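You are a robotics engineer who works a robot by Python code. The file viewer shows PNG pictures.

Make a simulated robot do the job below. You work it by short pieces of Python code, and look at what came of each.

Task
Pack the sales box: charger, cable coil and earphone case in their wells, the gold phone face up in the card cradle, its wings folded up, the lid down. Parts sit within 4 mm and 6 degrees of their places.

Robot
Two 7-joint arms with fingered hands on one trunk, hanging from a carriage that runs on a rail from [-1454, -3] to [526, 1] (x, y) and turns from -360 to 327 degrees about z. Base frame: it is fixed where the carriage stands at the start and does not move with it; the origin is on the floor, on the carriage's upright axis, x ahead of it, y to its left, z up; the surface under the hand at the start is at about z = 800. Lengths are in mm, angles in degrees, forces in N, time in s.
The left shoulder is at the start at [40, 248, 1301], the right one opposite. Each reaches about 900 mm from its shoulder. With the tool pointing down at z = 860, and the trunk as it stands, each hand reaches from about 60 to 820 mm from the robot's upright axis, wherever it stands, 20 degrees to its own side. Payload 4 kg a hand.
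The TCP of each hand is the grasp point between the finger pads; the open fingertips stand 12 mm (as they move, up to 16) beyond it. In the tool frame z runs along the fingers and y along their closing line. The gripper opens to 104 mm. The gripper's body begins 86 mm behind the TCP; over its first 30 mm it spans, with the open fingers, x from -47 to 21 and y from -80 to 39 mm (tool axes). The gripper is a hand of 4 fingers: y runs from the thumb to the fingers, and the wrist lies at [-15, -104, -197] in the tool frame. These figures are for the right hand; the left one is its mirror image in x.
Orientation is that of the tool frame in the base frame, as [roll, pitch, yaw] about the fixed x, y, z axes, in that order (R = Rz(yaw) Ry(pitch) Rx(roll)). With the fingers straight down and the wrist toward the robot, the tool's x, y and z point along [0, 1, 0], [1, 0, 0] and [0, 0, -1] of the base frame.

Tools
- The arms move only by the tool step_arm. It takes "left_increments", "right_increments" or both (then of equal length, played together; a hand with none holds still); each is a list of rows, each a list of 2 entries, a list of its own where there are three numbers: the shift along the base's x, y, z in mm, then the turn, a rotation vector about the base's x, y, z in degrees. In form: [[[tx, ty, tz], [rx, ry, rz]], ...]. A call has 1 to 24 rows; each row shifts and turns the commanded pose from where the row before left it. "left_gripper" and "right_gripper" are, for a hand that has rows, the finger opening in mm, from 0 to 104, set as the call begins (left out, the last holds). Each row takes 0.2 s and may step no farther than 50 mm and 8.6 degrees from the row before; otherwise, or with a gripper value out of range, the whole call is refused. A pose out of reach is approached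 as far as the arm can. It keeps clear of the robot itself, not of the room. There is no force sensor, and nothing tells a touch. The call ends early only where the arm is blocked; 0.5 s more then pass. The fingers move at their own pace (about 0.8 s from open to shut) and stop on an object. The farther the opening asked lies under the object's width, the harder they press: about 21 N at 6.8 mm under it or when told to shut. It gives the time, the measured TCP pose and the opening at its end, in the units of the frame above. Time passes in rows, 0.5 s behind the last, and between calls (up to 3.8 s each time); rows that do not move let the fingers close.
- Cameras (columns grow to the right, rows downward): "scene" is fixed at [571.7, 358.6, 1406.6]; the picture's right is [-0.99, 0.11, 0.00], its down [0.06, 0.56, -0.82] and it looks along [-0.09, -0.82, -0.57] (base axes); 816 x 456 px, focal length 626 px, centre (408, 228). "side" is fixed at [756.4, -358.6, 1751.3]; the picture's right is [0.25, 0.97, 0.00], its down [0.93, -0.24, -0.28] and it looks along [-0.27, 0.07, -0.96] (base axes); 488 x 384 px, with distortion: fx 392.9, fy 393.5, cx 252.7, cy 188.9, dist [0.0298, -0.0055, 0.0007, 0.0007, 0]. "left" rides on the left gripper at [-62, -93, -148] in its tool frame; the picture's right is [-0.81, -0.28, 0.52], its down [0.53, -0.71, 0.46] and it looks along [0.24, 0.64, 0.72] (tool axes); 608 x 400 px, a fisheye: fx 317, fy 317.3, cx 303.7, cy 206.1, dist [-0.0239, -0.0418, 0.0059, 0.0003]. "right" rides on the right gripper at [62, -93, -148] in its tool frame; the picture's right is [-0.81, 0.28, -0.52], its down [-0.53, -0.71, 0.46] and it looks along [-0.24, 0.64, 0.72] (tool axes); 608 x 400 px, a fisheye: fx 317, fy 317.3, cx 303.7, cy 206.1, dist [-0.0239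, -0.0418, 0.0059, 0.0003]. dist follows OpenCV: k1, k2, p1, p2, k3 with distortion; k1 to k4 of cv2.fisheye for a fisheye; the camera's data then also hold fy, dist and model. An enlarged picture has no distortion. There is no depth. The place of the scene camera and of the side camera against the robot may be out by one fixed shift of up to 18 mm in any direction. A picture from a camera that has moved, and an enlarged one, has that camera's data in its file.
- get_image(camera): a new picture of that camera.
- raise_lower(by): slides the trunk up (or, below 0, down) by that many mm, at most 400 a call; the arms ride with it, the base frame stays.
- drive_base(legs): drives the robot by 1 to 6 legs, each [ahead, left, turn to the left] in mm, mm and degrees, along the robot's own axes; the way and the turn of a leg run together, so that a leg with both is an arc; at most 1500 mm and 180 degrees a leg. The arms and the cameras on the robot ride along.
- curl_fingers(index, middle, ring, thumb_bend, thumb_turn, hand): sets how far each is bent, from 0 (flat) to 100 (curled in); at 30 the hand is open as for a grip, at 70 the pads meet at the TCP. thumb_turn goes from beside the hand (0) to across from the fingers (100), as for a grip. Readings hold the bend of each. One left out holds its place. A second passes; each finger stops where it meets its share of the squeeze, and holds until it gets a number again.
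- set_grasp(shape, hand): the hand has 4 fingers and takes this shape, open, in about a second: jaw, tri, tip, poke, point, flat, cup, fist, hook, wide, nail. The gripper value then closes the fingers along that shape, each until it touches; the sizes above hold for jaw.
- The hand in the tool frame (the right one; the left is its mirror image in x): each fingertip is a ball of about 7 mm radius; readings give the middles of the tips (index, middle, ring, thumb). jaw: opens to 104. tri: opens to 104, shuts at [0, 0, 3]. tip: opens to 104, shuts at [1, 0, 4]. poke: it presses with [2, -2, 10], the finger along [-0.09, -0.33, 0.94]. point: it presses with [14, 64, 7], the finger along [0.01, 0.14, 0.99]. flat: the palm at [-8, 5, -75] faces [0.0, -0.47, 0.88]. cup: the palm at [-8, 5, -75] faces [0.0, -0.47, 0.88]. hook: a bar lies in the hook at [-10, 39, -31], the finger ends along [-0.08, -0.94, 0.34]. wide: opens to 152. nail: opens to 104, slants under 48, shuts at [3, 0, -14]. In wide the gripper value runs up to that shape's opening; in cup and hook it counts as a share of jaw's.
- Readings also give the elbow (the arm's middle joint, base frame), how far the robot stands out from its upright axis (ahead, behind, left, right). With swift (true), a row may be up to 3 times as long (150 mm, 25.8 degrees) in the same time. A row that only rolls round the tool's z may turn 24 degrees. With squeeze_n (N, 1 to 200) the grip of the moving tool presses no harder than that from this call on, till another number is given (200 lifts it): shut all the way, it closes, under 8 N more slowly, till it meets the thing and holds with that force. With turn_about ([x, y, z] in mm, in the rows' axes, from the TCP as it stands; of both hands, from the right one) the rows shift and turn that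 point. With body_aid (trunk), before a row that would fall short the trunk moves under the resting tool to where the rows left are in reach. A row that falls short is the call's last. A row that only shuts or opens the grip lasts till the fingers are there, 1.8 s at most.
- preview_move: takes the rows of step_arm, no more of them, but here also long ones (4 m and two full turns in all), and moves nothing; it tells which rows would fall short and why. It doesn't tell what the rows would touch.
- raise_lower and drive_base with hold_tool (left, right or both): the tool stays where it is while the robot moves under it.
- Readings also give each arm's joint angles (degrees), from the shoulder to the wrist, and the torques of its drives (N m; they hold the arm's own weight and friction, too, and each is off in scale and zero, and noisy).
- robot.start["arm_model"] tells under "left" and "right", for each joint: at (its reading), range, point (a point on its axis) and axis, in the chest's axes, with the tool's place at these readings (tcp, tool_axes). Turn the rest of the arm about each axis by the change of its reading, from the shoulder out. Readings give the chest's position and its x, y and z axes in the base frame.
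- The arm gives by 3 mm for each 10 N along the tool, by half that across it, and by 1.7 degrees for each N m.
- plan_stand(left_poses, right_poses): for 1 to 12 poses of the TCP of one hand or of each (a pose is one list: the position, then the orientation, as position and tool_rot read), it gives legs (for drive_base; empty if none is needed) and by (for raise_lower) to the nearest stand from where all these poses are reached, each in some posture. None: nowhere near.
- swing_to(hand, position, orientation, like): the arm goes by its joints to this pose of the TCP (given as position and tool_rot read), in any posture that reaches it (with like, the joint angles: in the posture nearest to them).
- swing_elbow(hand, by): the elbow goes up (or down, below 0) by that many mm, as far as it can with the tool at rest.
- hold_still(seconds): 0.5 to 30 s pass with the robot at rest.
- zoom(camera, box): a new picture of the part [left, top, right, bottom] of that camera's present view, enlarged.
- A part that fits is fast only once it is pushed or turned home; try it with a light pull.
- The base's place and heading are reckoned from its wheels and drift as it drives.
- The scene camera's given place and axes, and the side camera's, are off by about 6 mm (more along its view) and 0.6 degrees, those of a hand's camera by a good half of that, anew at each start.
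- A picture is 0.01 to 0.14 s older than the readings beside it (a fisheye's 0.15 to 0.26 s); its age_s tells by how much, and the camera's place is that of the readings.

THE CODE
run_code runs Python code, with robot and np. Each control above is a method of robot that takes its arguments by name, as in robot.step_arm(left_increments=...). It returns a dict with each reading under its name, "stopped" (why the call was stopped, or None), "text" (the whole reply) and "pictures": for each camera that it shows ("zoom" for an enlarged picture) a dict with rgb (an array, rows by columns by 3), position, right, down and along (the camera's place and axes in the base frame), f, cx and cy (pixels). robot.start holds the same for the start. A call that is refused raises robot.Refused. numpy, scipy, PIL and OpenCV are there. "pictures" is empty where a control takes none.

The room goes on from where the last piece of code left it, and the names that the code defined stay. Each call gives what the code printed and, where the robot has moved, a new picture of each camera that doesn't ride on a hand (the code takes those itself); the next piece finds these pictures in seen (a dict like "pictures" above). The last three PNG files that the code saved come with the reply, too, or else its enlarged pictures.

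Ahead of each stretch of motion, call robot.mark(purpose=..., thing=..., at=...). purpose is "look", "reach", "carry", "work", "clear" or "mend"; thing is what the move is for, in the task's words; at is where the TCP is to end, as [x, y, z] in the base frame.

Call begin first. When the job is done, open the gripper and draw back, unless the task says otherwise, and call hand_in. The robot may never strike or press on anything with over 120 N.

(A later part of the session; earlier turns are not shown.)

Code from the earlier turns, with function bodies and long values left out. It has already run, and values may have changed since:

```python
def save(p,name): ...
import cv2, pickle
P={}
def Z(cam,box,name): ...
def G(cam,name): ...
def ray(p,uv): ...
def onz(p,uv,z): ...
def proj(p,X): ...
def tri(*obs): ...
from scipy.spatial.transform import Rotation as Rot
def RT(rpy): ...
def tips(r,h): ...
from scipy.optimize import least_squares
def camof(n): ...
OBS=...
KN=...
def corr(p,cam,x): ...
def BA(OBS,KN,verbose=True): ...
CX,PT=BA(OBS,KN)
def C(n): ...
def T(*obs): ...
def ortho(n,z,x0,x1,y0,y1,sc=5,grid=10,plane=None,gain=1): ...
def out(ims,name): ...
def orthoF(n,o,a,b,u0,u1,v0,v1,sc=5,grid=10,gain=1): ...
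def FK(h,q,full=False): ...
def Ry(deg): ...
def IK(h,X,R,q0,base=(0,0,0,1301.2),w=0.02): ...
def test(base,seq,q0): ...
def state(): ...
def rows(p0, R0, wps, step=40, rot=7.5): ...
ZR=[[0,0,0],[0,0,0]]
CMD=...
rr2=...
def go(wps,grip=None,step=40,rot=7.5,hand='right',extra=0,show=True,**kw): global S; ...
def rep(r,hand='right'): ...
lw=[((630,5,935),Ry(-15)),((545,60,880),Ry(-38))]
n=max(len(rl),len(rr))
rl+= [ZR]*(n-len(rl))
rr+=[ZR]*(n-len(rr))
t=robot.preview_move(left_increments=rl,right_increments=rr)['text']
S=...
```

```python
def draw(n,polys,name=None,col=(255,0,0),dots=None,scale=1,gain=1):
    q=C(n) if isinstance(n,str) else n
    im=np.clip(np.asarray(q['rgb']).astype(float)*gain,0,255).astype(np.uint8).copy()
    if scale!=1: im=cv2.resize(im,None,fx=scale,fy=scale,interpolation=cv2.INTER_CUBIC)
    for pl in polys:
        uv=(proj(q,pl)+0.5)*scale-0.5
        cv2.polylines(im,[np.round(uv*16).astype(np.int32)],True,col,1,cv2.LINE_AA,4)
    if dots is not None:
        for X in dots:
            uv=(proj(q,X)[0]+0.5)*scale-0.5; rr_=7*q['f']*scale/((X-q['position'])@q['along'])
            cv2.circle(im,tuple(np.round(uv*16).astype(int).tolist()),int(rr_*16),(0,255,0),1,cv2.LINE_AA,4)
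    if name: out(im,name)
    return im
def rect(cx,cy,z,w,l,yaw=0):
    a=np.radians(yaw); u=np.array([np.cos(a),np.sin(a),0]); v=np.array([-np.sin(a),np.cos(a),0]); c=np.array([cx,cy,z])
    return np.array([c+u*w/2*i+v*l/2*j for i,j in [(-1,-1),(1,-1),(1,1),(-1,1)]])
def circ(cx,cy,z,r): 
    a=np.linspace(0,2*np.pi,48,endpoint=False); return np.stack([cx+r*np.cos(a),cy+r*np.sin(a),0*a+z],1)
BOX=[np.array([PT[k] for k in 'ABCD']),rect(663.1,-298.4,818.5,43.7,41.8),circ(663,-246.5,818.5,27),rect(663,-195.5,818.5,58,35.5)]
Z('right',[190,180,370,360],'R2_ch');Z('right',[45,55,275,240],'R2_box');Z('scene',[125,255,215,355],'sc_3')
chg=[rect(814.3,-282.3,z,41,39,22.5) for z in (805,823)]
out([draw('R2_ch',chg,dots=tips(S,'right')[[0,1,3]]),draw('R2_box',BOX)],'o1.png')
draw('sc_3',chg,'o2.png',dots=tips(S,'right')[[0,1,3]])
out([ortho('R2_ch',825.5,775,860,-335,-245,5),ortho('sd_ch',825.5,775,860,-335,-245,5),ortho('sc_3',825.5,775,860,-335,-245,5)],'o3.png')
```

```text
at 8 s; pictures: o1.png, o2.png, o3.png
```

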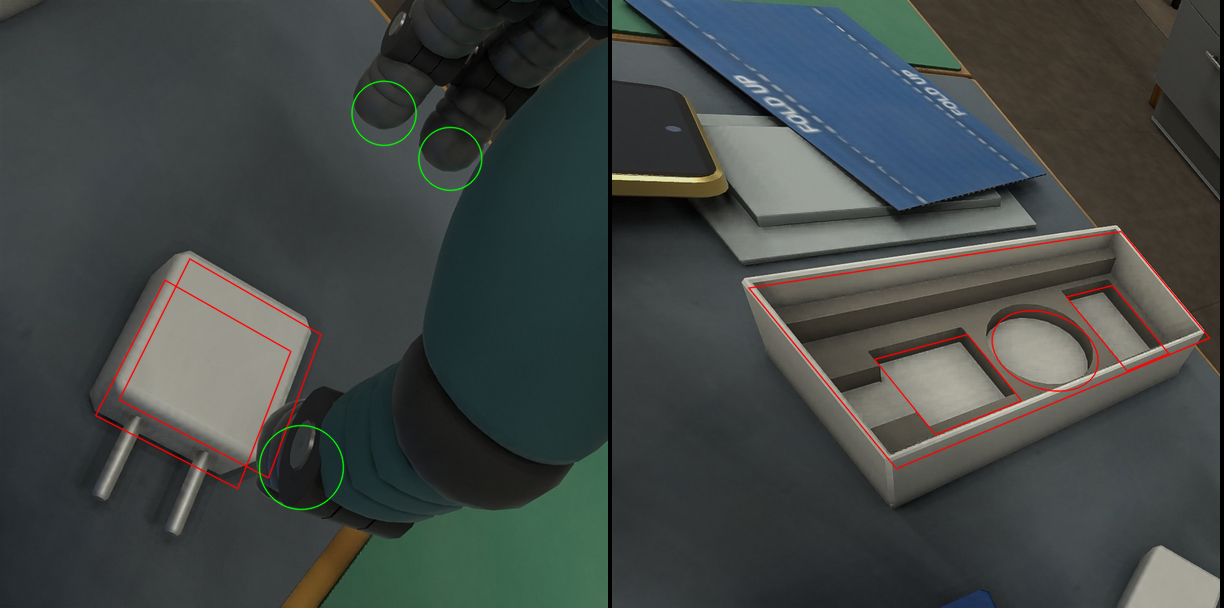

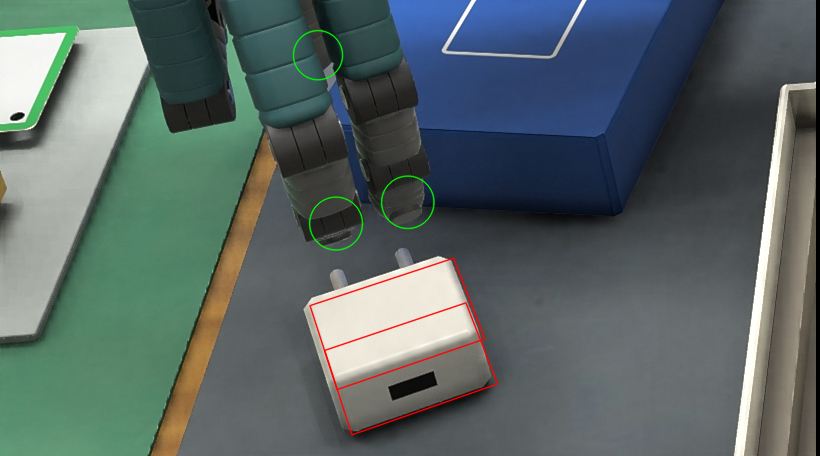

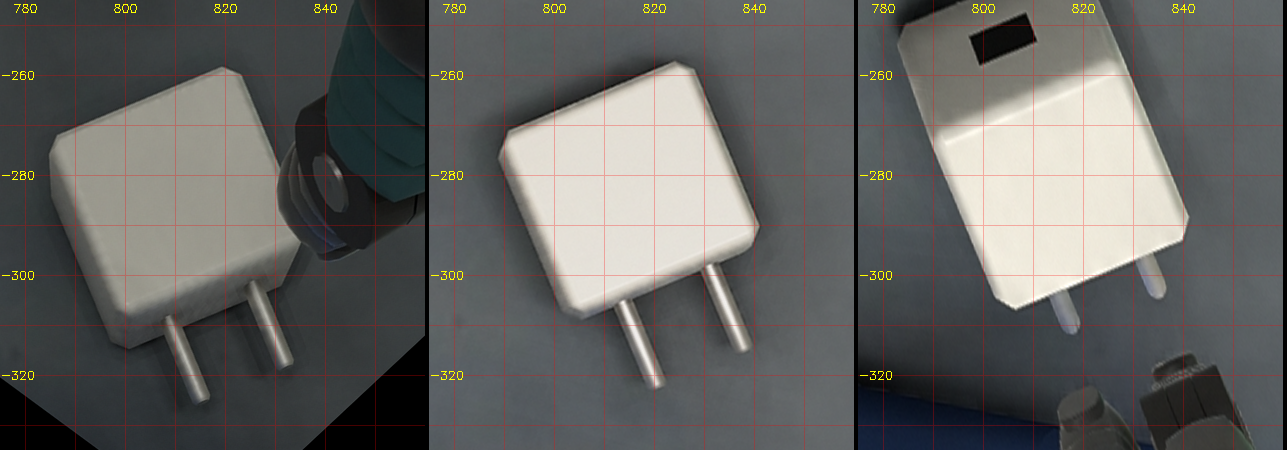

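```python
out([draw('R2_box',[],scale=2)[380:1060,200:1216]],'o1.png')
out([draw('R2_ch',[],scale=2,gain=1.8)[0:1150,100:1100]],'o2.png')
out([draw('R1_box',[],scale=2)[180:1200,200:1216]],'o3.png')
```

```text
at 8 s; pictures: o1.png, o2.png, o3.png
```

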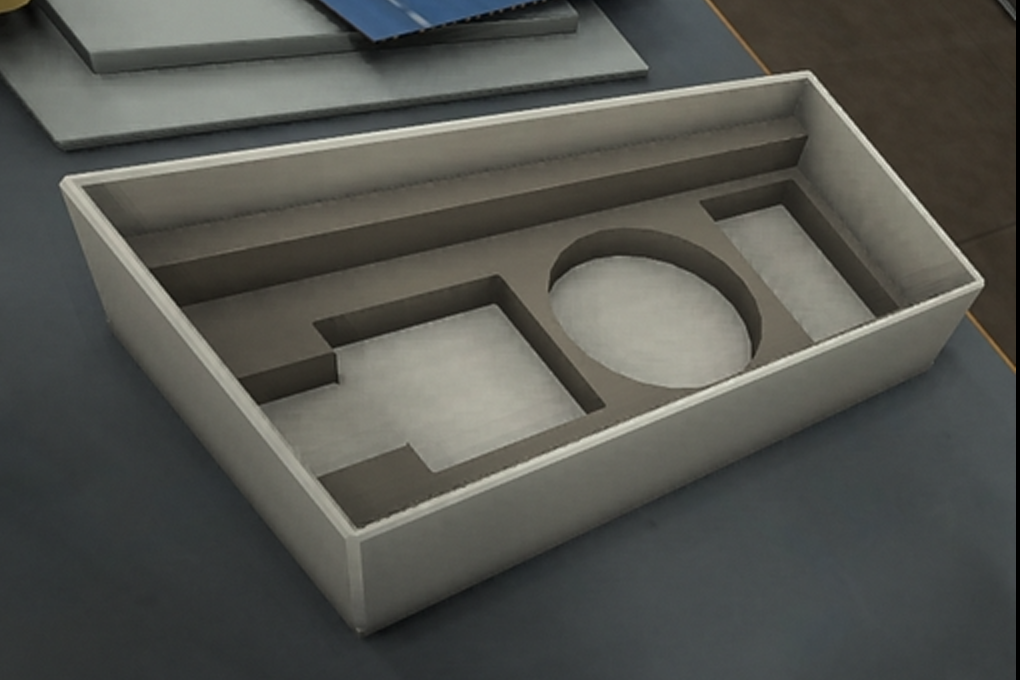

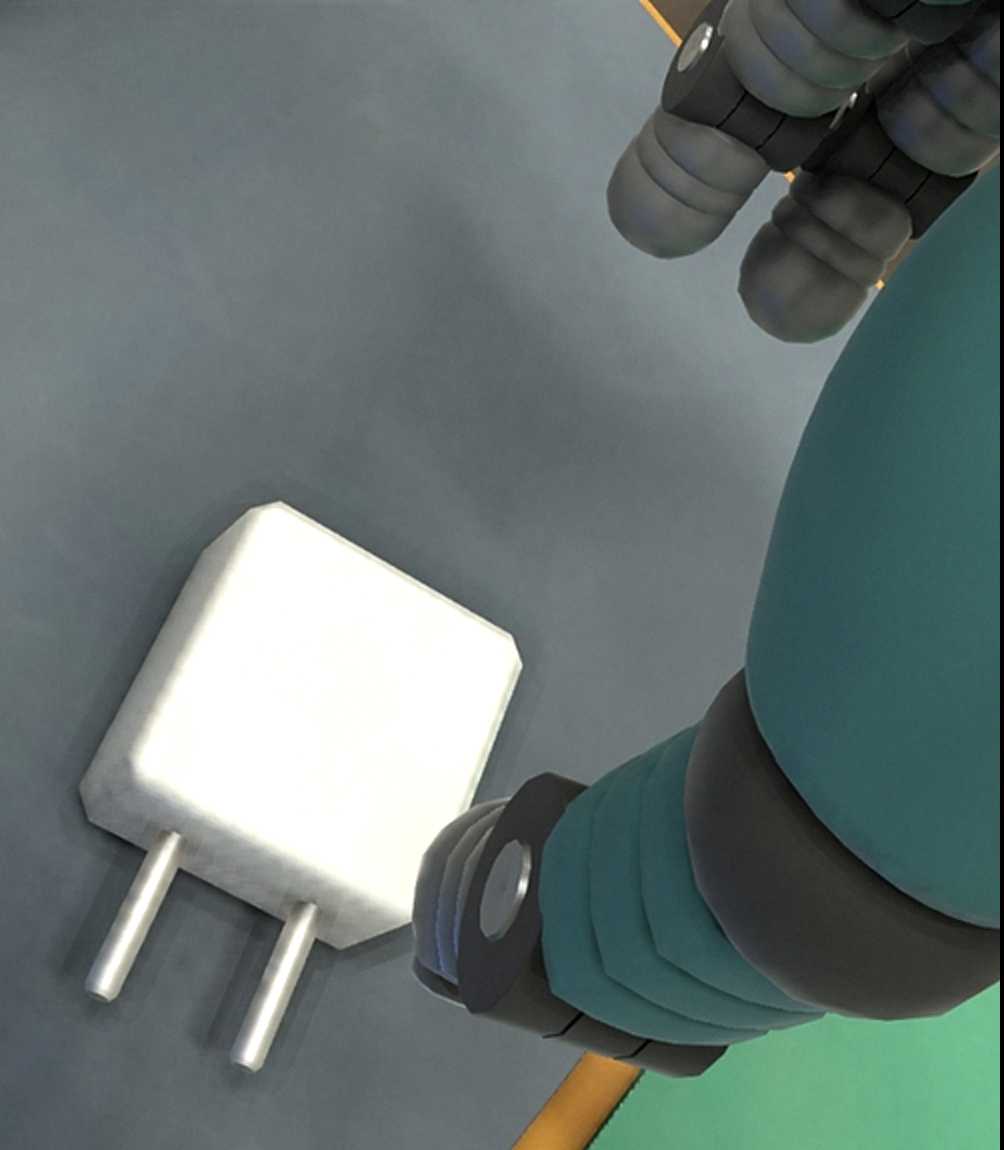

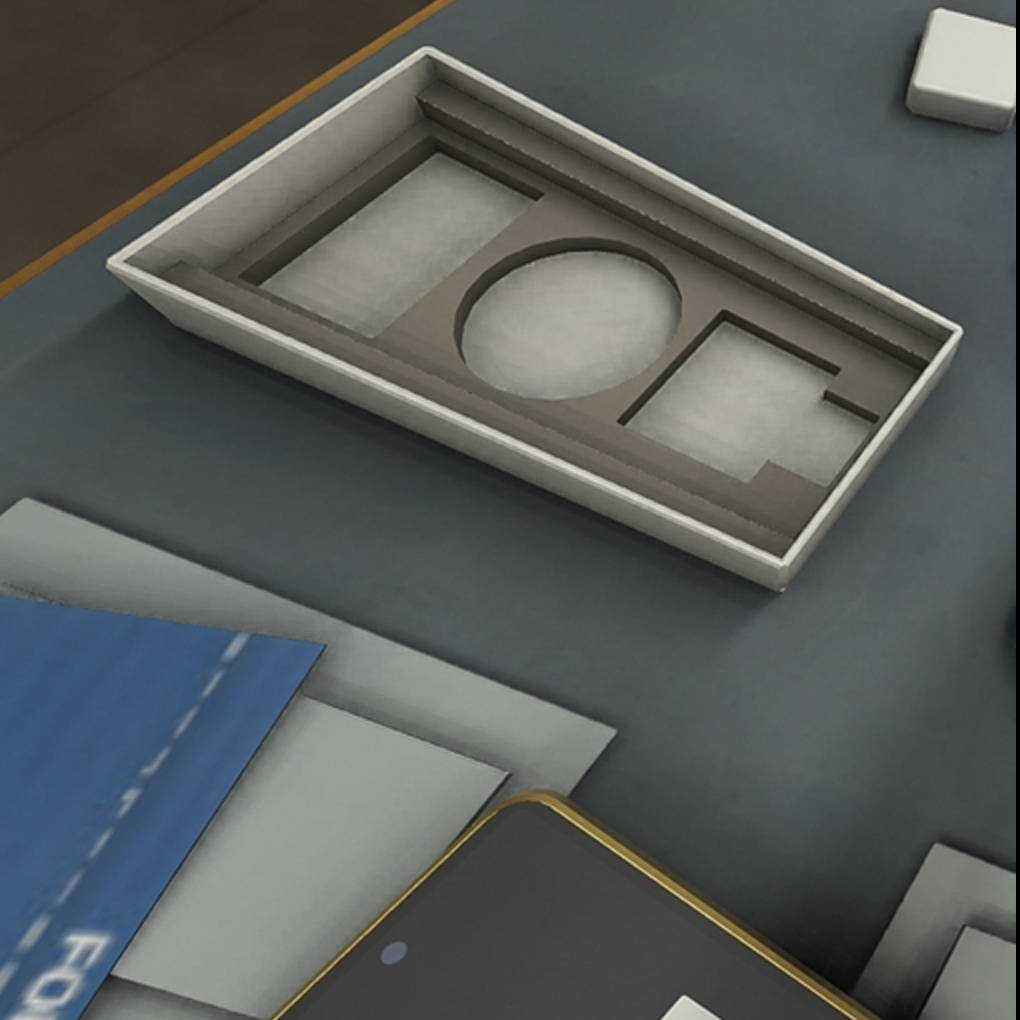

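```python
def add(n,off,d,sc=2):
    for k,(x,y) in d.items(): OBS.setdefault(k,[]).append((n,((x+off[0]+.5)/sc-.5,(y+off[1]+.5)/sc-.5)))
OBS['w++']=[('sc_box',(368,211)),('sd_box',(199,248)),('R_box',(397,355)),('L_box',(246,322))]
OBS['w-+']=[('sc_box',(472,202)),('sd_box',(176,160))]
OBS['w+-']=[('sc_box',(373,146)),('sd_box',(114,270)),('R_box',(472,404)),('L_box',(323,268))]
OBS['w--']=[('sc_box',(473,138)),('sd_box',(92,181))]
OBS['s+']=[('sd_box',(110,254)),('L_box',(336,274))]
OBS['s-']=[('sc_b1',(451,170)),('sd_b1',(162,195))]
OBS['k+-']=[('sc_box',(341,325)),('sd_box',(332,228)),('R_box',(286,266)),('L_box',(128,394))]
OBS['k--']=[('sc_box',(487,312)),('sd_box',(301,112))]
OBS['k++']=[('R_box',(216,220))]
OBS['k-+']=[('sd_b2',(301,86))]
add('R2_box',(200,380),{'A':(356,537),'B':(60,180),'C':(810,69),'D':(987,285),'w++':(605,406),'w-+':(499,273),'w--':(313,321),'w+-':(434,471),'s+':(409,443),'s-':(335,350),'k--':(699,201),'k-+':(793,179),'n1':(62,142),'n2':(649,66),'c1':(376,42)})
add('R2_ch',(100,0),{'pr2':(102,993),'pr1':(248,1063)})
add('R1_box',(200,180),{'A':(965,329),'B':(783,568),'C':(105,265),'D':(426,45),'w++':(723,309),'w-+':(616,423),'w+-':(840,369),'w--':(751,483),'s+':(823,397),'s-':(768,460),'k+-':(545,196),'k--':(371,339),'k++':(436,134),'k-+':(239,277),'n1':(617,730),'n2':(25,497),'c1':(326,645),'dot':(394,953),'f3':(937,842)})
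add('L1_box',(0,0),{'A':(342,110),'B':(573,222),'C':(141,414),'D':(22,284),'w++':(228,235),'w-+':(309,292),'n2':(240,505),'c1':(462,441),'c4':(253,596)},sc=1)
t2=tips(S,'right')
HT=[('R2_ch',(383.8,97.8),t2[0]),('R2_ch',(450.8,140.2),t2[1])]
def grp(n):
    if camof(n) in('scene','side'): return None
    return n[:2] if n[1].isdigit() else n[0]+'0'
def BA2(verbose=True):
    names=list(OBS); gs=sorted({grp(n) for o in OBS.values() for n,_ in o}-{None})
    NG=30+6*len(gs)
    X0=np.concatenate([CX[:27],np.zeros(NG-27)]+[T(*OBS[n])[0] for n in names])
    def cam(n,x):
        q=corr(P[n],camof(n),x); g=grp(n)
        if g:
            j=30+6*gs.index(g); Rg=Rot.from_rotvec(np.radians(x[j+3:j+6])).as_matrix(); q['position']=q['position']+x[j:j+3]
            if g[1]!='0':
                Rd=Rot.from_euler('z',x[29],degrees=True).as_matrix(); o=np.array([286,0,0.]); q['position']=o+Rd@(q['position']-o)+np.array([x[27],x[28],0]); Rg=Rd@Rg
            for k in('right','down','along'): q[k]=Rg@q[k]
        return q
    def res(x,show=False):
        r=[];Cc={}
        def g(n):
            if n not in Cc: Cc[n]=cam(n,x)
            return Cc[n]
        for j,n in enumerate(names):
            X=x[NG+3*j:NG+3+3*j]; e=[]
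            for pn,uv in OBS[n]:
                d=proj(g(pn),X)[0]-uv; r+=list(d/(1.2 if n[:2]!='pr' else 2.5)); e.append(round(float(np.linalg.norm(d)),1))
            if show: print(n,X.round(1),e)
        for pn,uv,X in KN:
            q=g(pn); d=proj(q,X)[0]-uv; sg=1.5*q['f']/np.linalg.norm(X-q['position']); r+=list(d/sg)
            if show: print(pn,(d/sg*1.5).round(1))
        for pn,uv,X in HT:
            q=corr(P[pn],camof(pn),x); d=proj(q,X)[0]-uv; sg=0.7*q['f']/np.linalg.norm(X-q['position']); r+=list(d/sg)
            if show: print(pn,(d/sg*.7).round(1))
        for i in range(4):
            k=1 if i<2 else 0.55
            r+=list(x[6*i:6*i+3]/(np.array([3.5,3.5,6])*k))+list(x[6*i+3:6*i+6]/(0.4*k))
        r+=list(x[24:27]/9)+list(x[27:30]/np.array([2,1,.1]))
        for j in range(len(gs)): r+=list(x[30+6*j:33+6*j]/0.7)+list(x[33+6*j:36+6*j]/0.1)
        return np.array(r)
    o=least_squares(res,X0,loss='soft_l1',f_scale=2)
    if verbose: res(o.x,True); print(o.x[:24].reshape(4,6),o.x[24:30],gs,o.x[30:NG].reshape(-1,6),o.cost)
    return o.x[:30],{n:o.x[NG+3*j:NG+3+3*j] for j,n in enumerate(names)}
CX2,PT2=BA2()
```

```text
A [ 705.4 -347.6  846.6] [0.5, 1.6, 1.1, 0.2, 1.0, 1.0, 0.5]
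B [ 619.3 -348.1  845.8] [1.1, 0.1, 1.1, 0.7, 0.9, 1.0, 0.7]
C [ 619.  -171.4  845.8] [1.2, 0.2, 1.0, 0.5, 0.8, 1.0, 1.3]
D [ 705.3 -171.4  845.6] [1.1, 0.6, 0.6, 1.3, 1.1, 1.0, 1.9]
c1 [ 565.9 -265.2  818.1] [0.7, 1.1, 0.3, 0.8, 0.6, 0.5, 0.4, 1.0]
c2 [ 400.8 -301.9  803.3] [1.1, 0.2, 0.3, 0.9]
c3 [ 377.7 -197.4  800. ] [0.6, 0.3, 0.9, 0.9]
c4 [ 542.  -160.3  815.6] [0.3, 0.7, 0.9, 1.5, 1.8]
l1 [ 523.1 -409.3  822.7] [0.5, 0.5, 0.4, 0.9]
l2 [ 481.3 -400.1  815.6] [0.6, 0.3, 1.1, 1.2]
l3 [ 484.9 -381.8  815.9] [0.2, 0.3, 0.2, 0.3]
l4 [ 526.7 -390.6  823.6] [0.5, 1.0, 0.3, 0.7]
dot [ 517.5 -327.4  823.2] [0.7, 0.7, 0.0, 0.4, 0.2]
f1 [ 574.7 -570.7  803.6] [0.7, 0.2, 0.6]
f2 [ 499.4 -569.1  804.6] [0.2, 0.3, 0.4]
f3 [ 574.9 -431.2  803. ] [0.5, 0.9, 1.1, 0.6, 0.3]
n1 [ 571.3 -334.4  803.2] [1.1, 1.8, 0.4, 1.6, 1.8, 0.9]
n2 [ 571.4 -185.2  803.6] [1.4, 1.5, 0.5, 0.6, 0.8, 1.1, 0.6, 1.4]
lidr1 [ 818.1 -394.8  832.2] [0.4, 0.6, 0.9]
lidr2 [ 781.8 -387.1  833.1] [0.9, 0.8, 1.4]
pr1 [ 839.  -315.6  812.7] [1.1, 2.1, 0.4, 1.8, 1.4]
pr2 [ 821.4 -323.1  812.6] [1.0, 2.1, 0.4, 1.5, 1.6]
w++ [ 684.1 -278.9  816.2] [0.7, 0.6, 0.9, 0.7, 0.9, 0.6, 0.4]
w-+ [ 640.6 -278.9  816.7] [0.5, 1.3, 0.6, 0.8, 0.8]
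w+- [ 684.2 -320.4  816.6] [0.9, 1.1, 1.1, 0.6, 0.8, 0.4]
w-- [ 640.7 -320.7  816.6] [0.5, 0.9, 0.7, 1.4]
s+ [ 675.5 -320.9  816. ] [1.6, 0.6, 0.1, 2.9]
s- [ 649.3 -321.1  816.3] [0.8, 1.1, 1.4, 0.6]
k+- [ 691.  -214.7  816. ] [0.6, 1.5, 1.3, 0.7, 0.6]
k-- [ 633.4 -214.1  816.2] [0.2, 1.0, 0.6, 0.4]
k++ [ 693.4 -177.7  813.4] [0.2, 0.2]
k-+ [ 633.3 -178.8  816.4] [0.7, 0.4, 0.6]
sc_rf [-0.4 -0.6]
sc_rf [-1.2  0.2]
sc_lf [-0.7 -0.7]
sc_lf [-1.  -0.7]
sd_lf [1.5 0. ]
sd_lf [-0.2  0.2]
R2_ch [-0.1  0.1]
R2_ch [-0.3  0.8]
[[-0.02 -1.62  0.48 -0.37  0.45  0.25]
 [ 0.59  0.76  6.78 -0.12  0.08  0.13]
 [ 0.52 -0.63  2.79 -0.11  0.04  0.46]
 [ 1.88  2.58  3.37  0.05  0.14 -0.2 ]] [ 1.4  -3.35 -6.59  1.89 -0.48  0.04] ['L0', 'L1', 'R0', 'R1', 'R2'] [[-0.04 -0.08  0.27 -0.01  0.05 -0.04]
 [ 0.15  0.01 -0.35  0.06 -0.01  0.  ]
 [ 0.7   0.13  0.2  -0.   -0.11  0.  ]
 [-0.03 -0.28  0.18 -0.04  0.   -0.01]
 [ 0.09  0.04  0.02 -0.02 -0.02  0.05]] 52.001704269615175
at 8 s; pictures: none, as the robot has not moved
```

```python
CX=CX2.copy()
Rd=Rot.from_euler('z',CX[29],degrees=True).as_matrix(); od=np.array([286,0,0.]); dd=np.array([CX[27],CX[28],0])
def W(X): return od+Rd.T@(np.array(X)-dd-od)
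def C(n):
    q=corr(P[n],camof(n),CX); g=grp(n)
    if g is None or g[1]=='0':
        q['position']=W(q['position'])
        for k in('right','down','along'): q[k]=Rd.T@q[k]
    return q
PT={k:W(v) for k,v in PT2.items()}
for k in ['A','B','C','D','w++','w-+','w+-','w--','k+-','k--','k-+']: print(k,PT[k].round(1))
bc=np.mean([PT[k] for k in 'ABCD'],0); print('box',bc)
print('coil',T(('sc_coil',(413,336)),('sd_coil',(378,137))),'case',T(('sc_coil',(367,65)),('sd_coil',(83,254))))
out([ortho('R2_ch',822,775,860,-335,-245,5),ortho('sd_ch',822,775,860,-335,-245,5),ortho('sc_3',822,775,860,-335,-245,5)],'o3.png')
out([ortho('sd_box',816.3,610,715,-355,-160,4),ortho('R1_box',816.3,610,715,-355,-160,4),ortho('R2_box',816.3,610,715,-355,-160,4)],'o1.png')
chg=[rect(812.3,-284.3,z,41,39,22.5) for z in (802,820)]
out([draw('R2_ch',chg,dots=tips(S,'right')[[0,1,3]]),draw('sc_3',chg,dots=tips(S,'right')[[0,1,3]])],'o2.png')
```

```text
A [ 703.3 -347.4  846.6]
B [ 617.2 -347.8  845.8]
C [ 617.  -171.1  845.8]
D [ 703.3 -171.2  845.6]
w++ [ 682.  -278.6  816.2]
w-+ [ 638.5 -278.7  816.7]
w+- [ 682.1 -320.2  816.6]
w-- [ 638.6 -320.4  816.6]
k+- [ 689.  -214.5  816. ]
k-- [ 631.4 -213.8  816.2]
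k-+ [ 631.3 -178.5  816.4]
box [ 660.2  -259.41  845.95]
coil (array([ 648.2, -440.5,  814.6]), [0.2, 0.2]) case (array([ 666.2, -583.7,  821.2]), [0.6, 0.6])
at 8 s; pictures: o3.png, o1.png, o2.png
```

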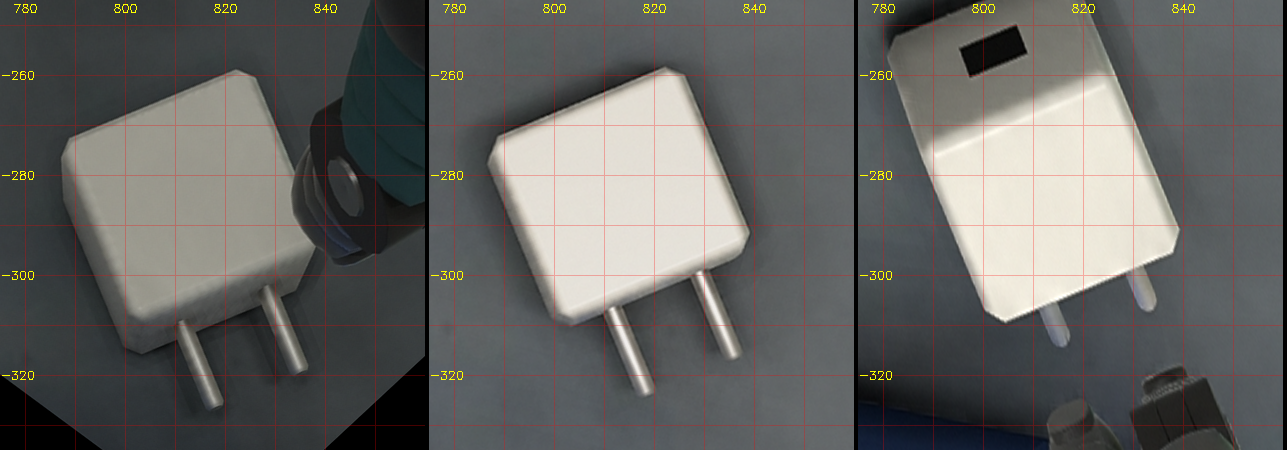

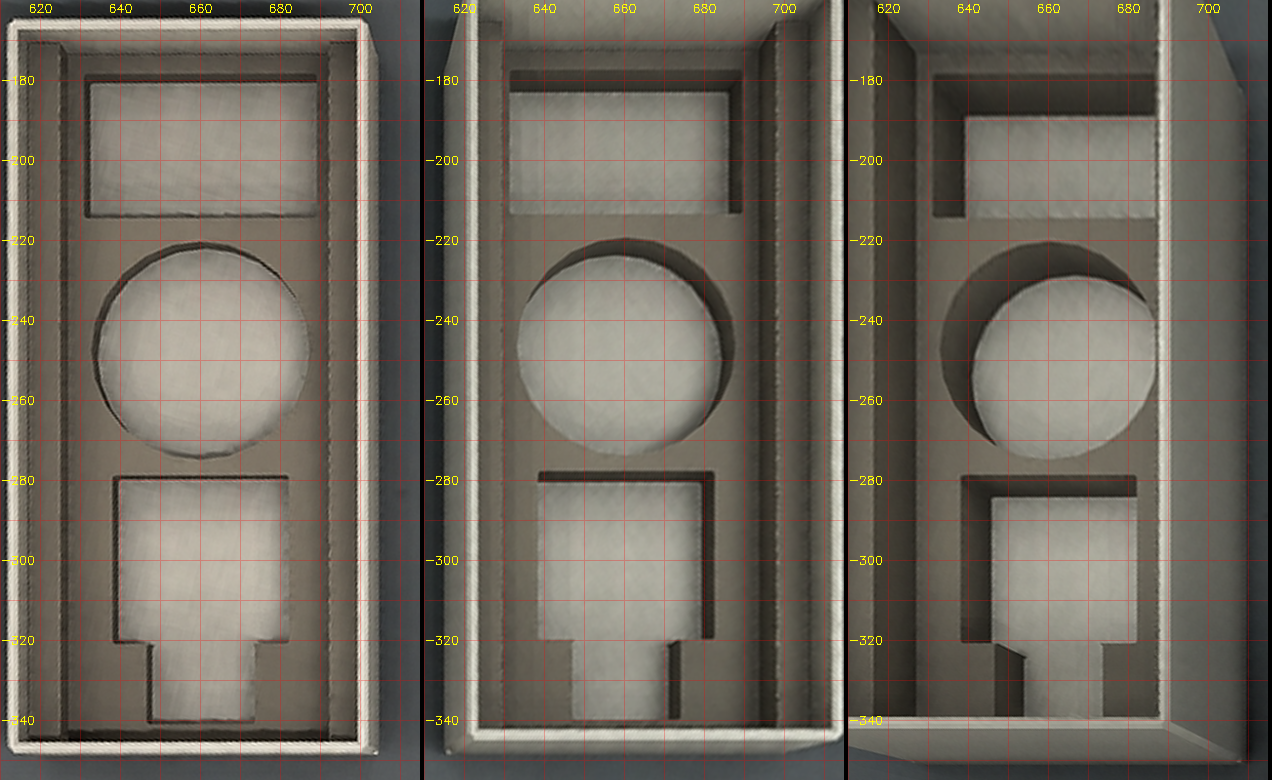

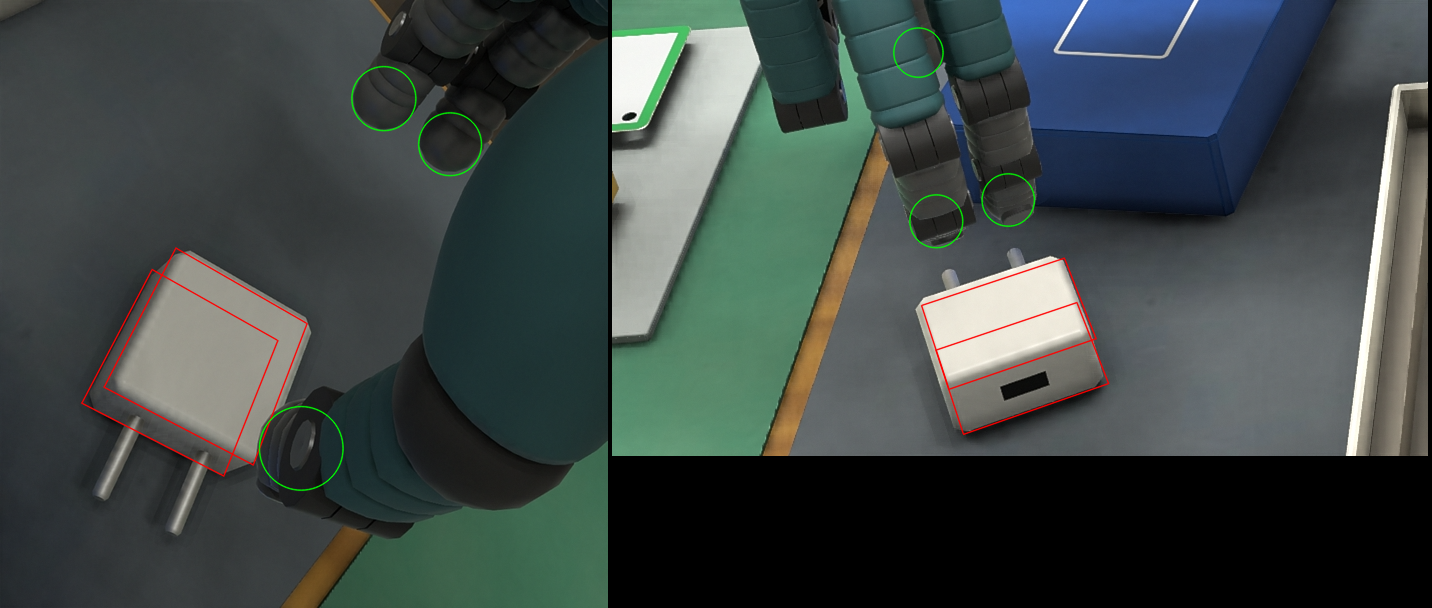

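```python
CMD['right']=(np.array([813.6,-283.3,897.7]),CMD['right'][1])
robot.mark(purpose='reach',thing='charger',at=[813,-284,822.5])
go([((812.9,-283.9,840),Ry(113),30),((812.9,-283.9,822.5),None,10)])
go([],grip=0,extra=1,squeeze_n=12)
Z('right',[200,150,400,350],'R3');Z('scene',[125,275,215,360],'sc_3')
chg=[rect(812.9,-283.9,z,41.5,39.5,23) for z in (802,821.5)]
out([draw('R3',chg,dots=tips(S,'right')[[0,1,3]]),draw('sc_3',chg,dots=tips(S,'right')[[0,1,3]])],'o2.png')
```

```text
t 9.5 stopped None pos [814.8, -283.0, 833.7] err [ 1.9  0.9 11.2] [1.8 0.3 0.4] open 60.4 bend [46.0, 47.0, 95.0, 47.0, 100.0]
  tips [[9.5, 39.5, 4.2], [-8.7, 38.1, 3.2], [-25.3, -6.9, -54.3], [0.3, -38.0, 3.1]] q [43.3, 35.3, -47.1, 56.7, 91.3, -88.9, -107.1] chest [286.2, -1.3, 1301.0]
t 14.6 stopped None pos [815.0, -280.8, 833.8] err [ 2.1  3.1 11.3] [1.9 0.8 0.2] open 22.5 bend [48.0, 57.0, 100.0, 75.0, 100.0]
  tips [[10.1, 35.7, 2.9], [-9.3, 24.8, 1.5], [-24.1, -4.3, -66.1], [2.2, 12.9, -2.9]] q [43.4, 35.1, -47.2, 56.4, 91.4, -89.0, -106.8] chest [286.0, 0.3, 1301.9]
at 15 s; pictures: scene, side, R3.png, sc_3.png, o2.png
```

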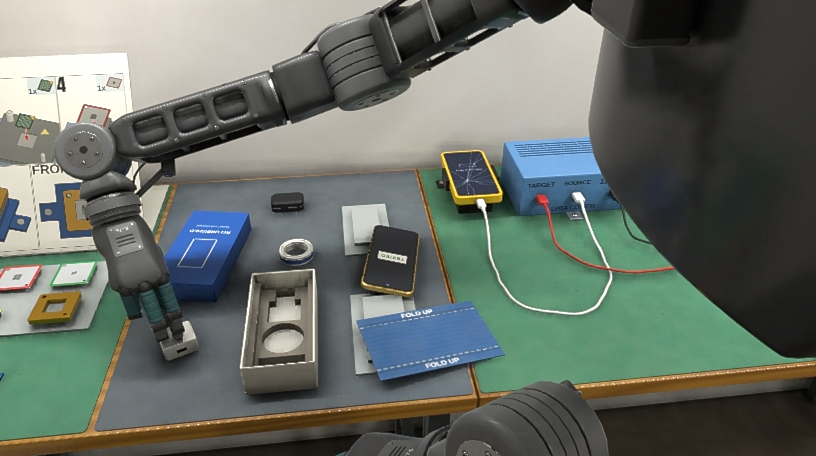

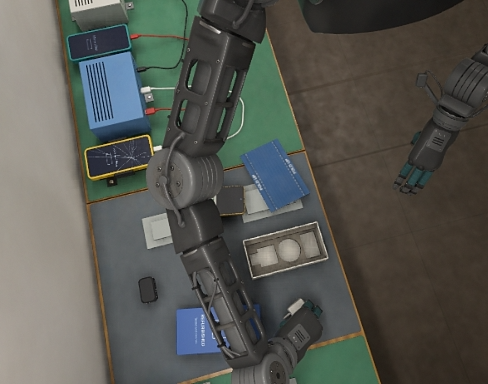

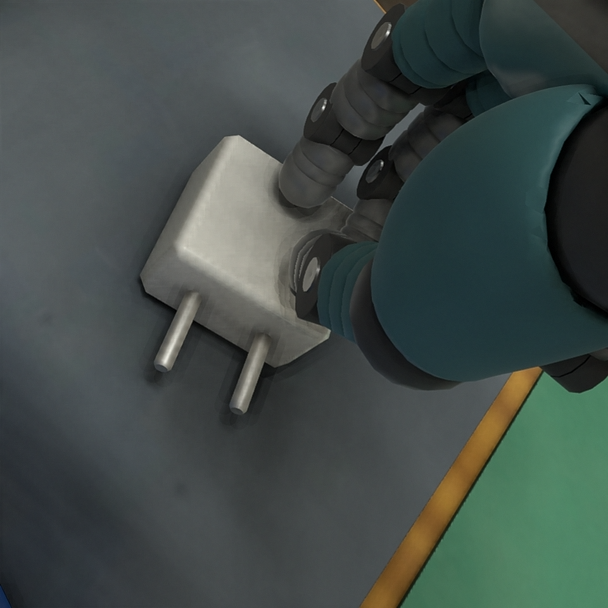

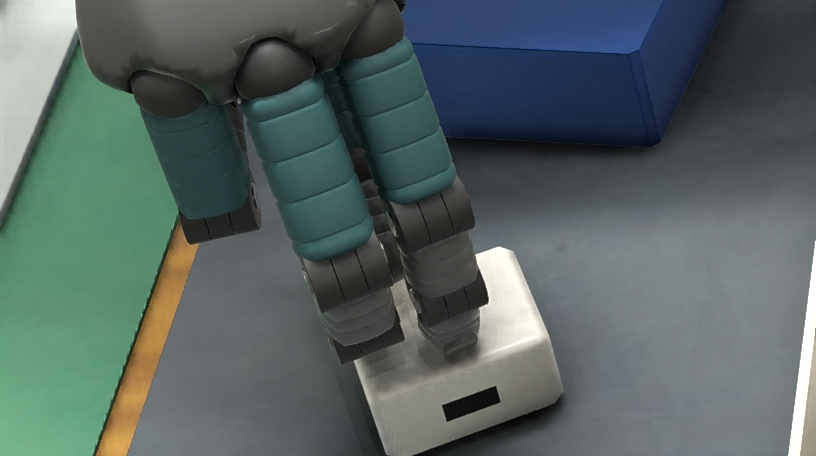

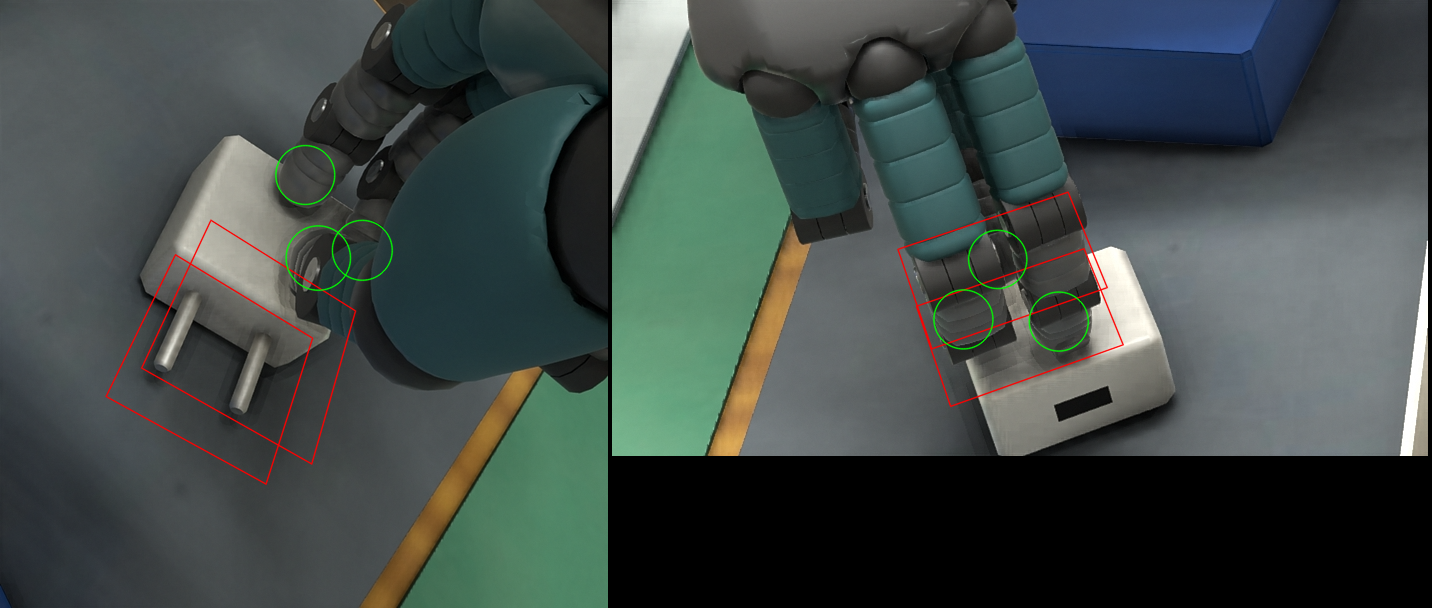

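```python
robot.mark(purpose='mend',thing='charger',at=[806,-268,850])
go([((812.9,-283.9,842),None,20),((806,-268,850),None,20)])
Z('right',[200,150,400,350],'R3');Z('scene',[135,285,225,370],'sc_3')
out([ortho('R3',822,760,850,-310,-220,5),ortho('sc_3',822,760,850,-310,-220,5)],'o3.png')
```

```text
t 15.9 stopped None pos [806.1, -269.1, 852.0] err [ 0.1 -1.1  2. ] [ 0.1 -0.2 -0. ] open 12.1 bend [58.0, 58.0, 96.0, 70.0, 100.0]
  tips [[9.4, 21.6, 4.1], [-9.0, 23.3, 4.2], [-24.8, -7.3, -56.0], [0.1, -1.9, 2.8]] q [41.7, 37.9, -46.7, 65.8, 90.4, -88.2, -100.3] chest [285.2, 0.7, 1300.2]
at 16 s; pictures: scene, side, R3.png, sc_3.png, o3.png
```

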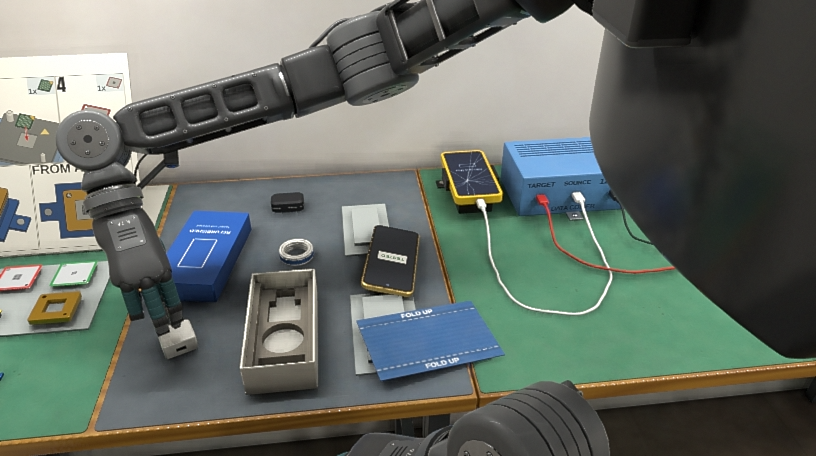

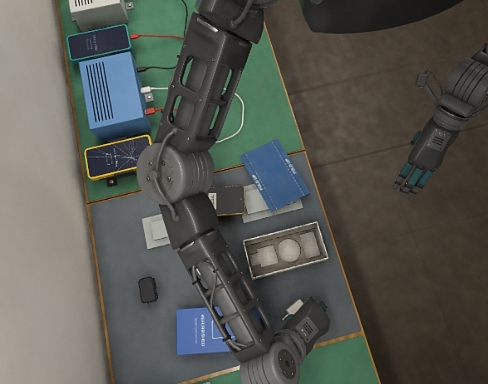

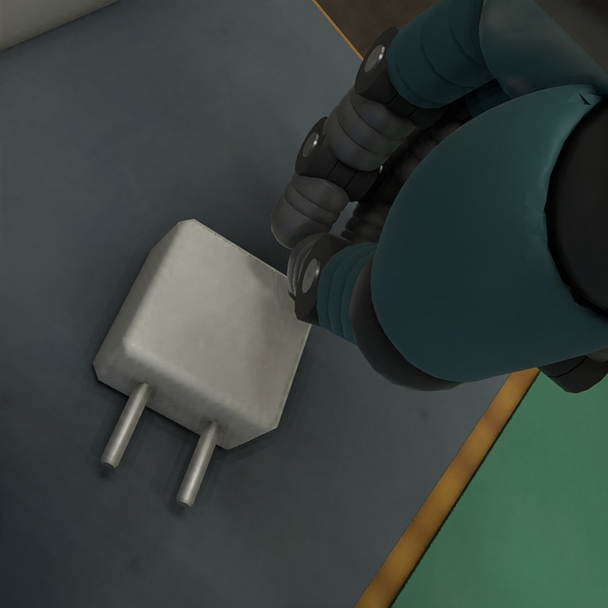

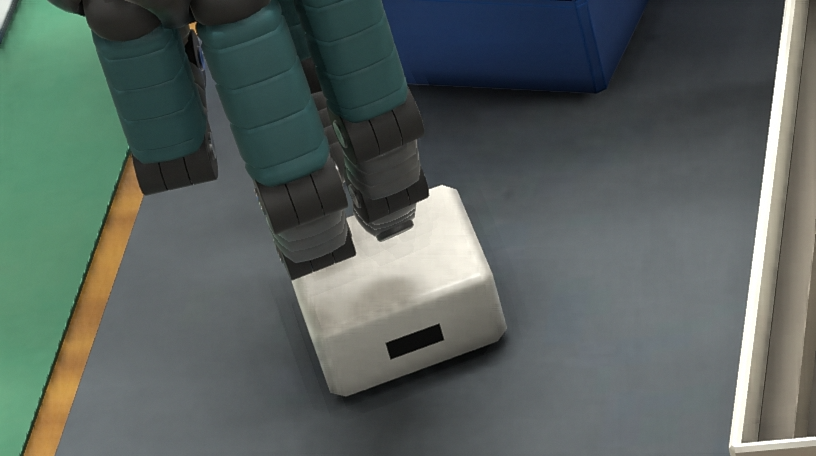

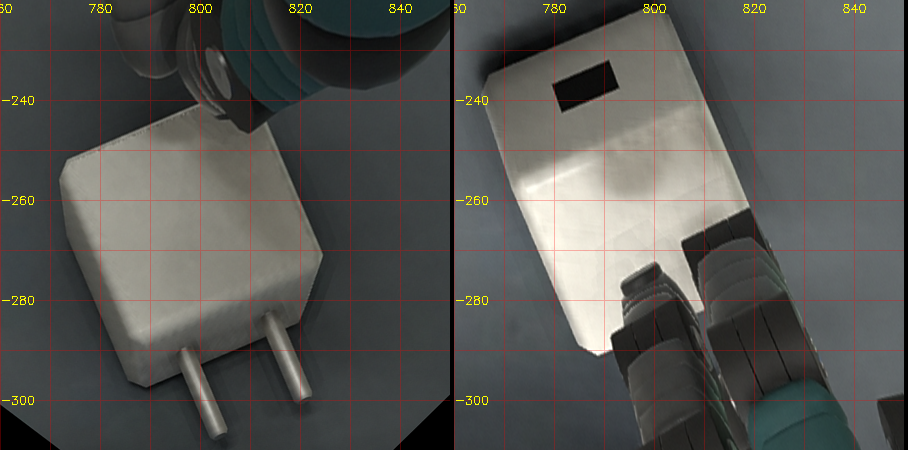

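```python
robot.mark(purpose='mend',thing='charger',at=[797.5,-265,822.5])
go([((797.5,-265,845),None,4),((797.5,-265,822.5),None,8)],grip=62)
Z('right',[200,150,400,350],'R3');Z('scene',[135,285,225,370],'sc_3')
chg=[rect(797.5,-265,z,41.5,39.5,23) for z in (802,821.5)]
out([draw('R3',chg,dots=tips(S,'right')[[0,1,3]]),draw('sc_3',chg,dots=tips(S,'right')[[0,1,3]])],'o2.png')
```

```text
t 18.0 stopped None pos [796.8, -265.9, 824.4] err [-0.7 -0.9  1.9] [ 0.2 -0.1  0. ] open 65.0 bend [46.0, 46.0, 95.0, 44.0, 100.0]
  tips [[9.5, 37.7, 5.4], [-9.1, 37.9, 4.1], [-25.2, -6.8, -55.4], [-0.3, -39.1, 4.5]] q [39.6, 36.8, -47.0, 64.1, 89.5, -85.9, -102.3] chest [285.3, 0.7, 1300.3]
at 18 s; pictures: scene, side, R3.png, sc_3.png, o2.png
```

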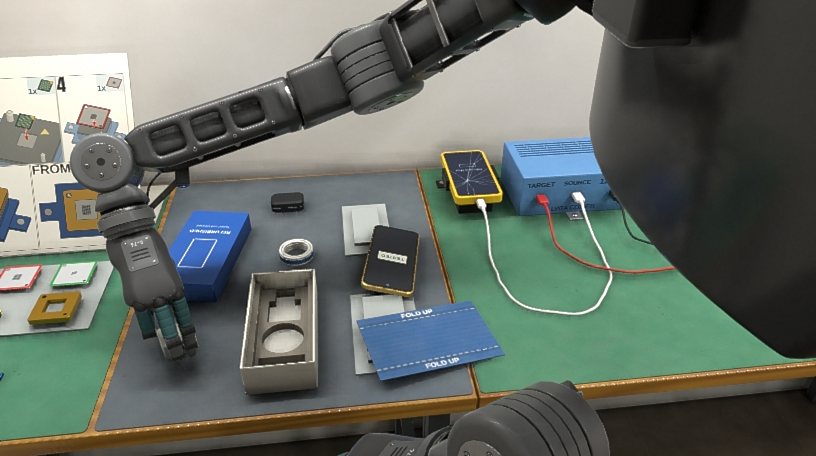

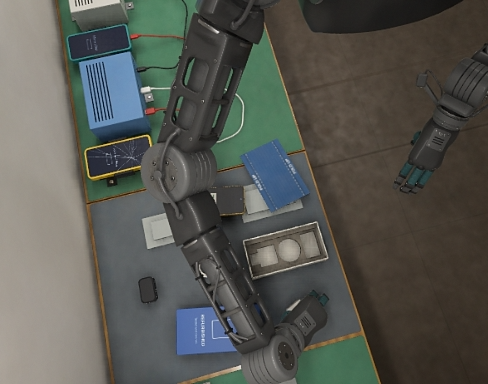

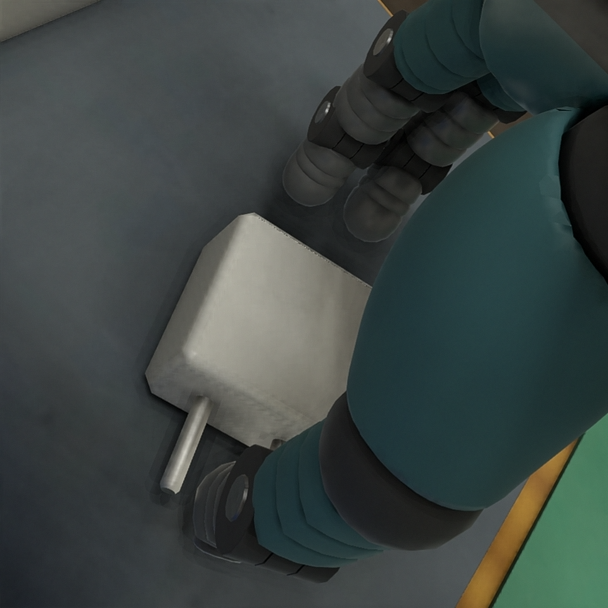

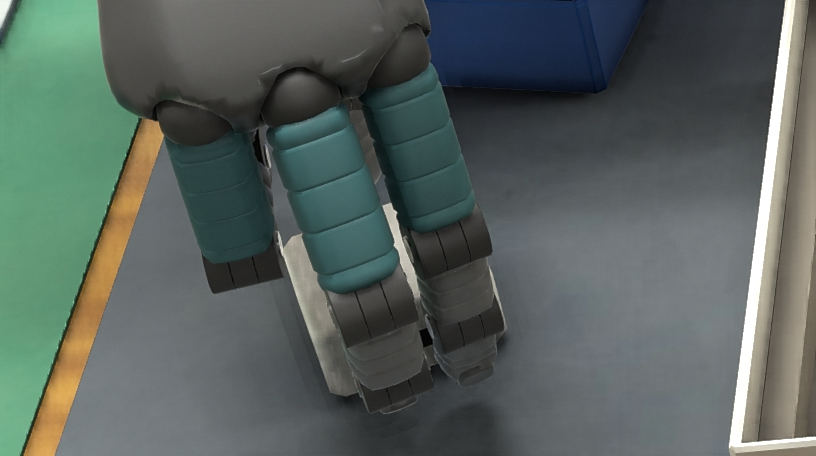

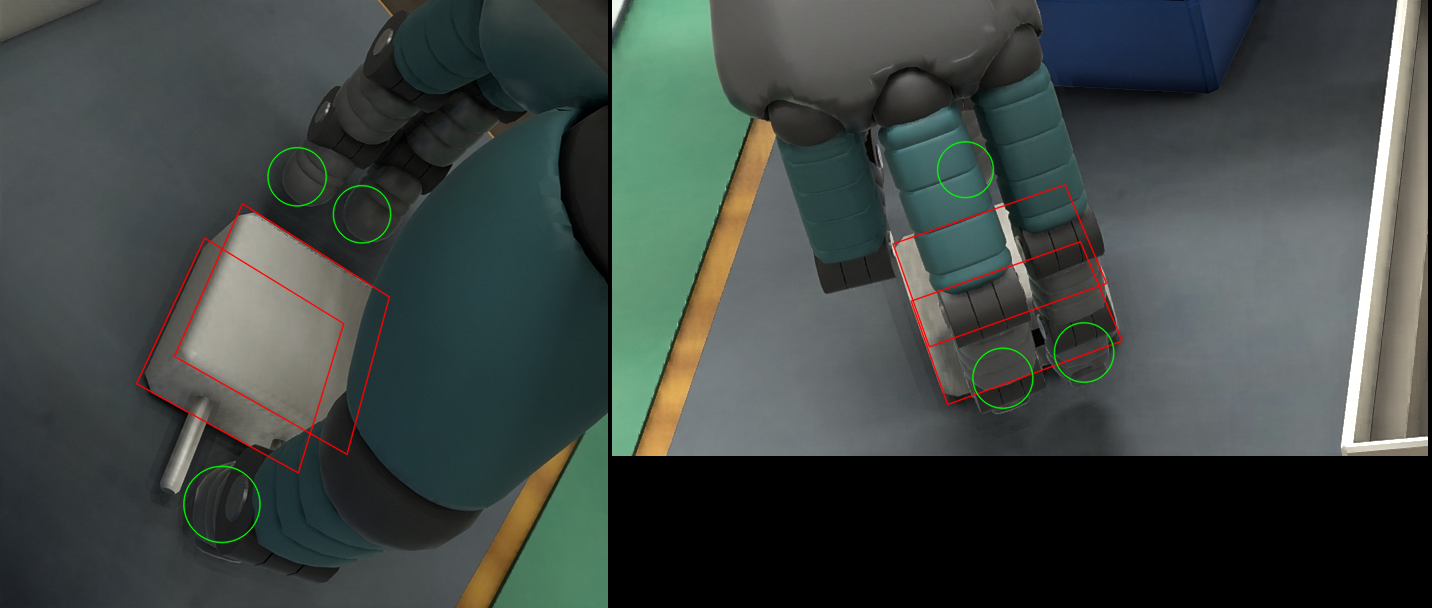

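```python
CMD['right']=(CMD['right'][0]+np.array([-0.3,-0.7,1.5]),CMD['right'][1])
go([((797.5,-265,822.3),None,8)],grip=0,extra=4,squeeze_n=12)
Z('right',[200,150,400,350],'R3');Z('scene',[135,285,225,370],'sc_3')
out([draw('R3',chg,dots=tips(S,'right')[[0,1,3]]),draw('sc_3',chg,dots=tips(S,'right')[[0,1,3]])],'o2.png')
```

```text
t 19.4 stopped None pos [797.4, -264.6, 822.7] err [-0.1  0.4  0.4] [ 0.2 -0.1  0. ] open 33.6 bend [59.0, 59.0, 95.0, 54.0, 100.0]
  tips [[8.7, 21.2, 3.7], [-8.6, 20.9, 4.3], [-25.2, -6.8, -55.4], [0.4, -31.1, 3.2]] q [39.7, 36.6, -47.1, 63.7, 89.4, -85.8, -102.5] chest [285.3, 0.8, 1300.3]
at 19 s; pictures: scene, side, R3.png, sc_3.png, o2.png
```

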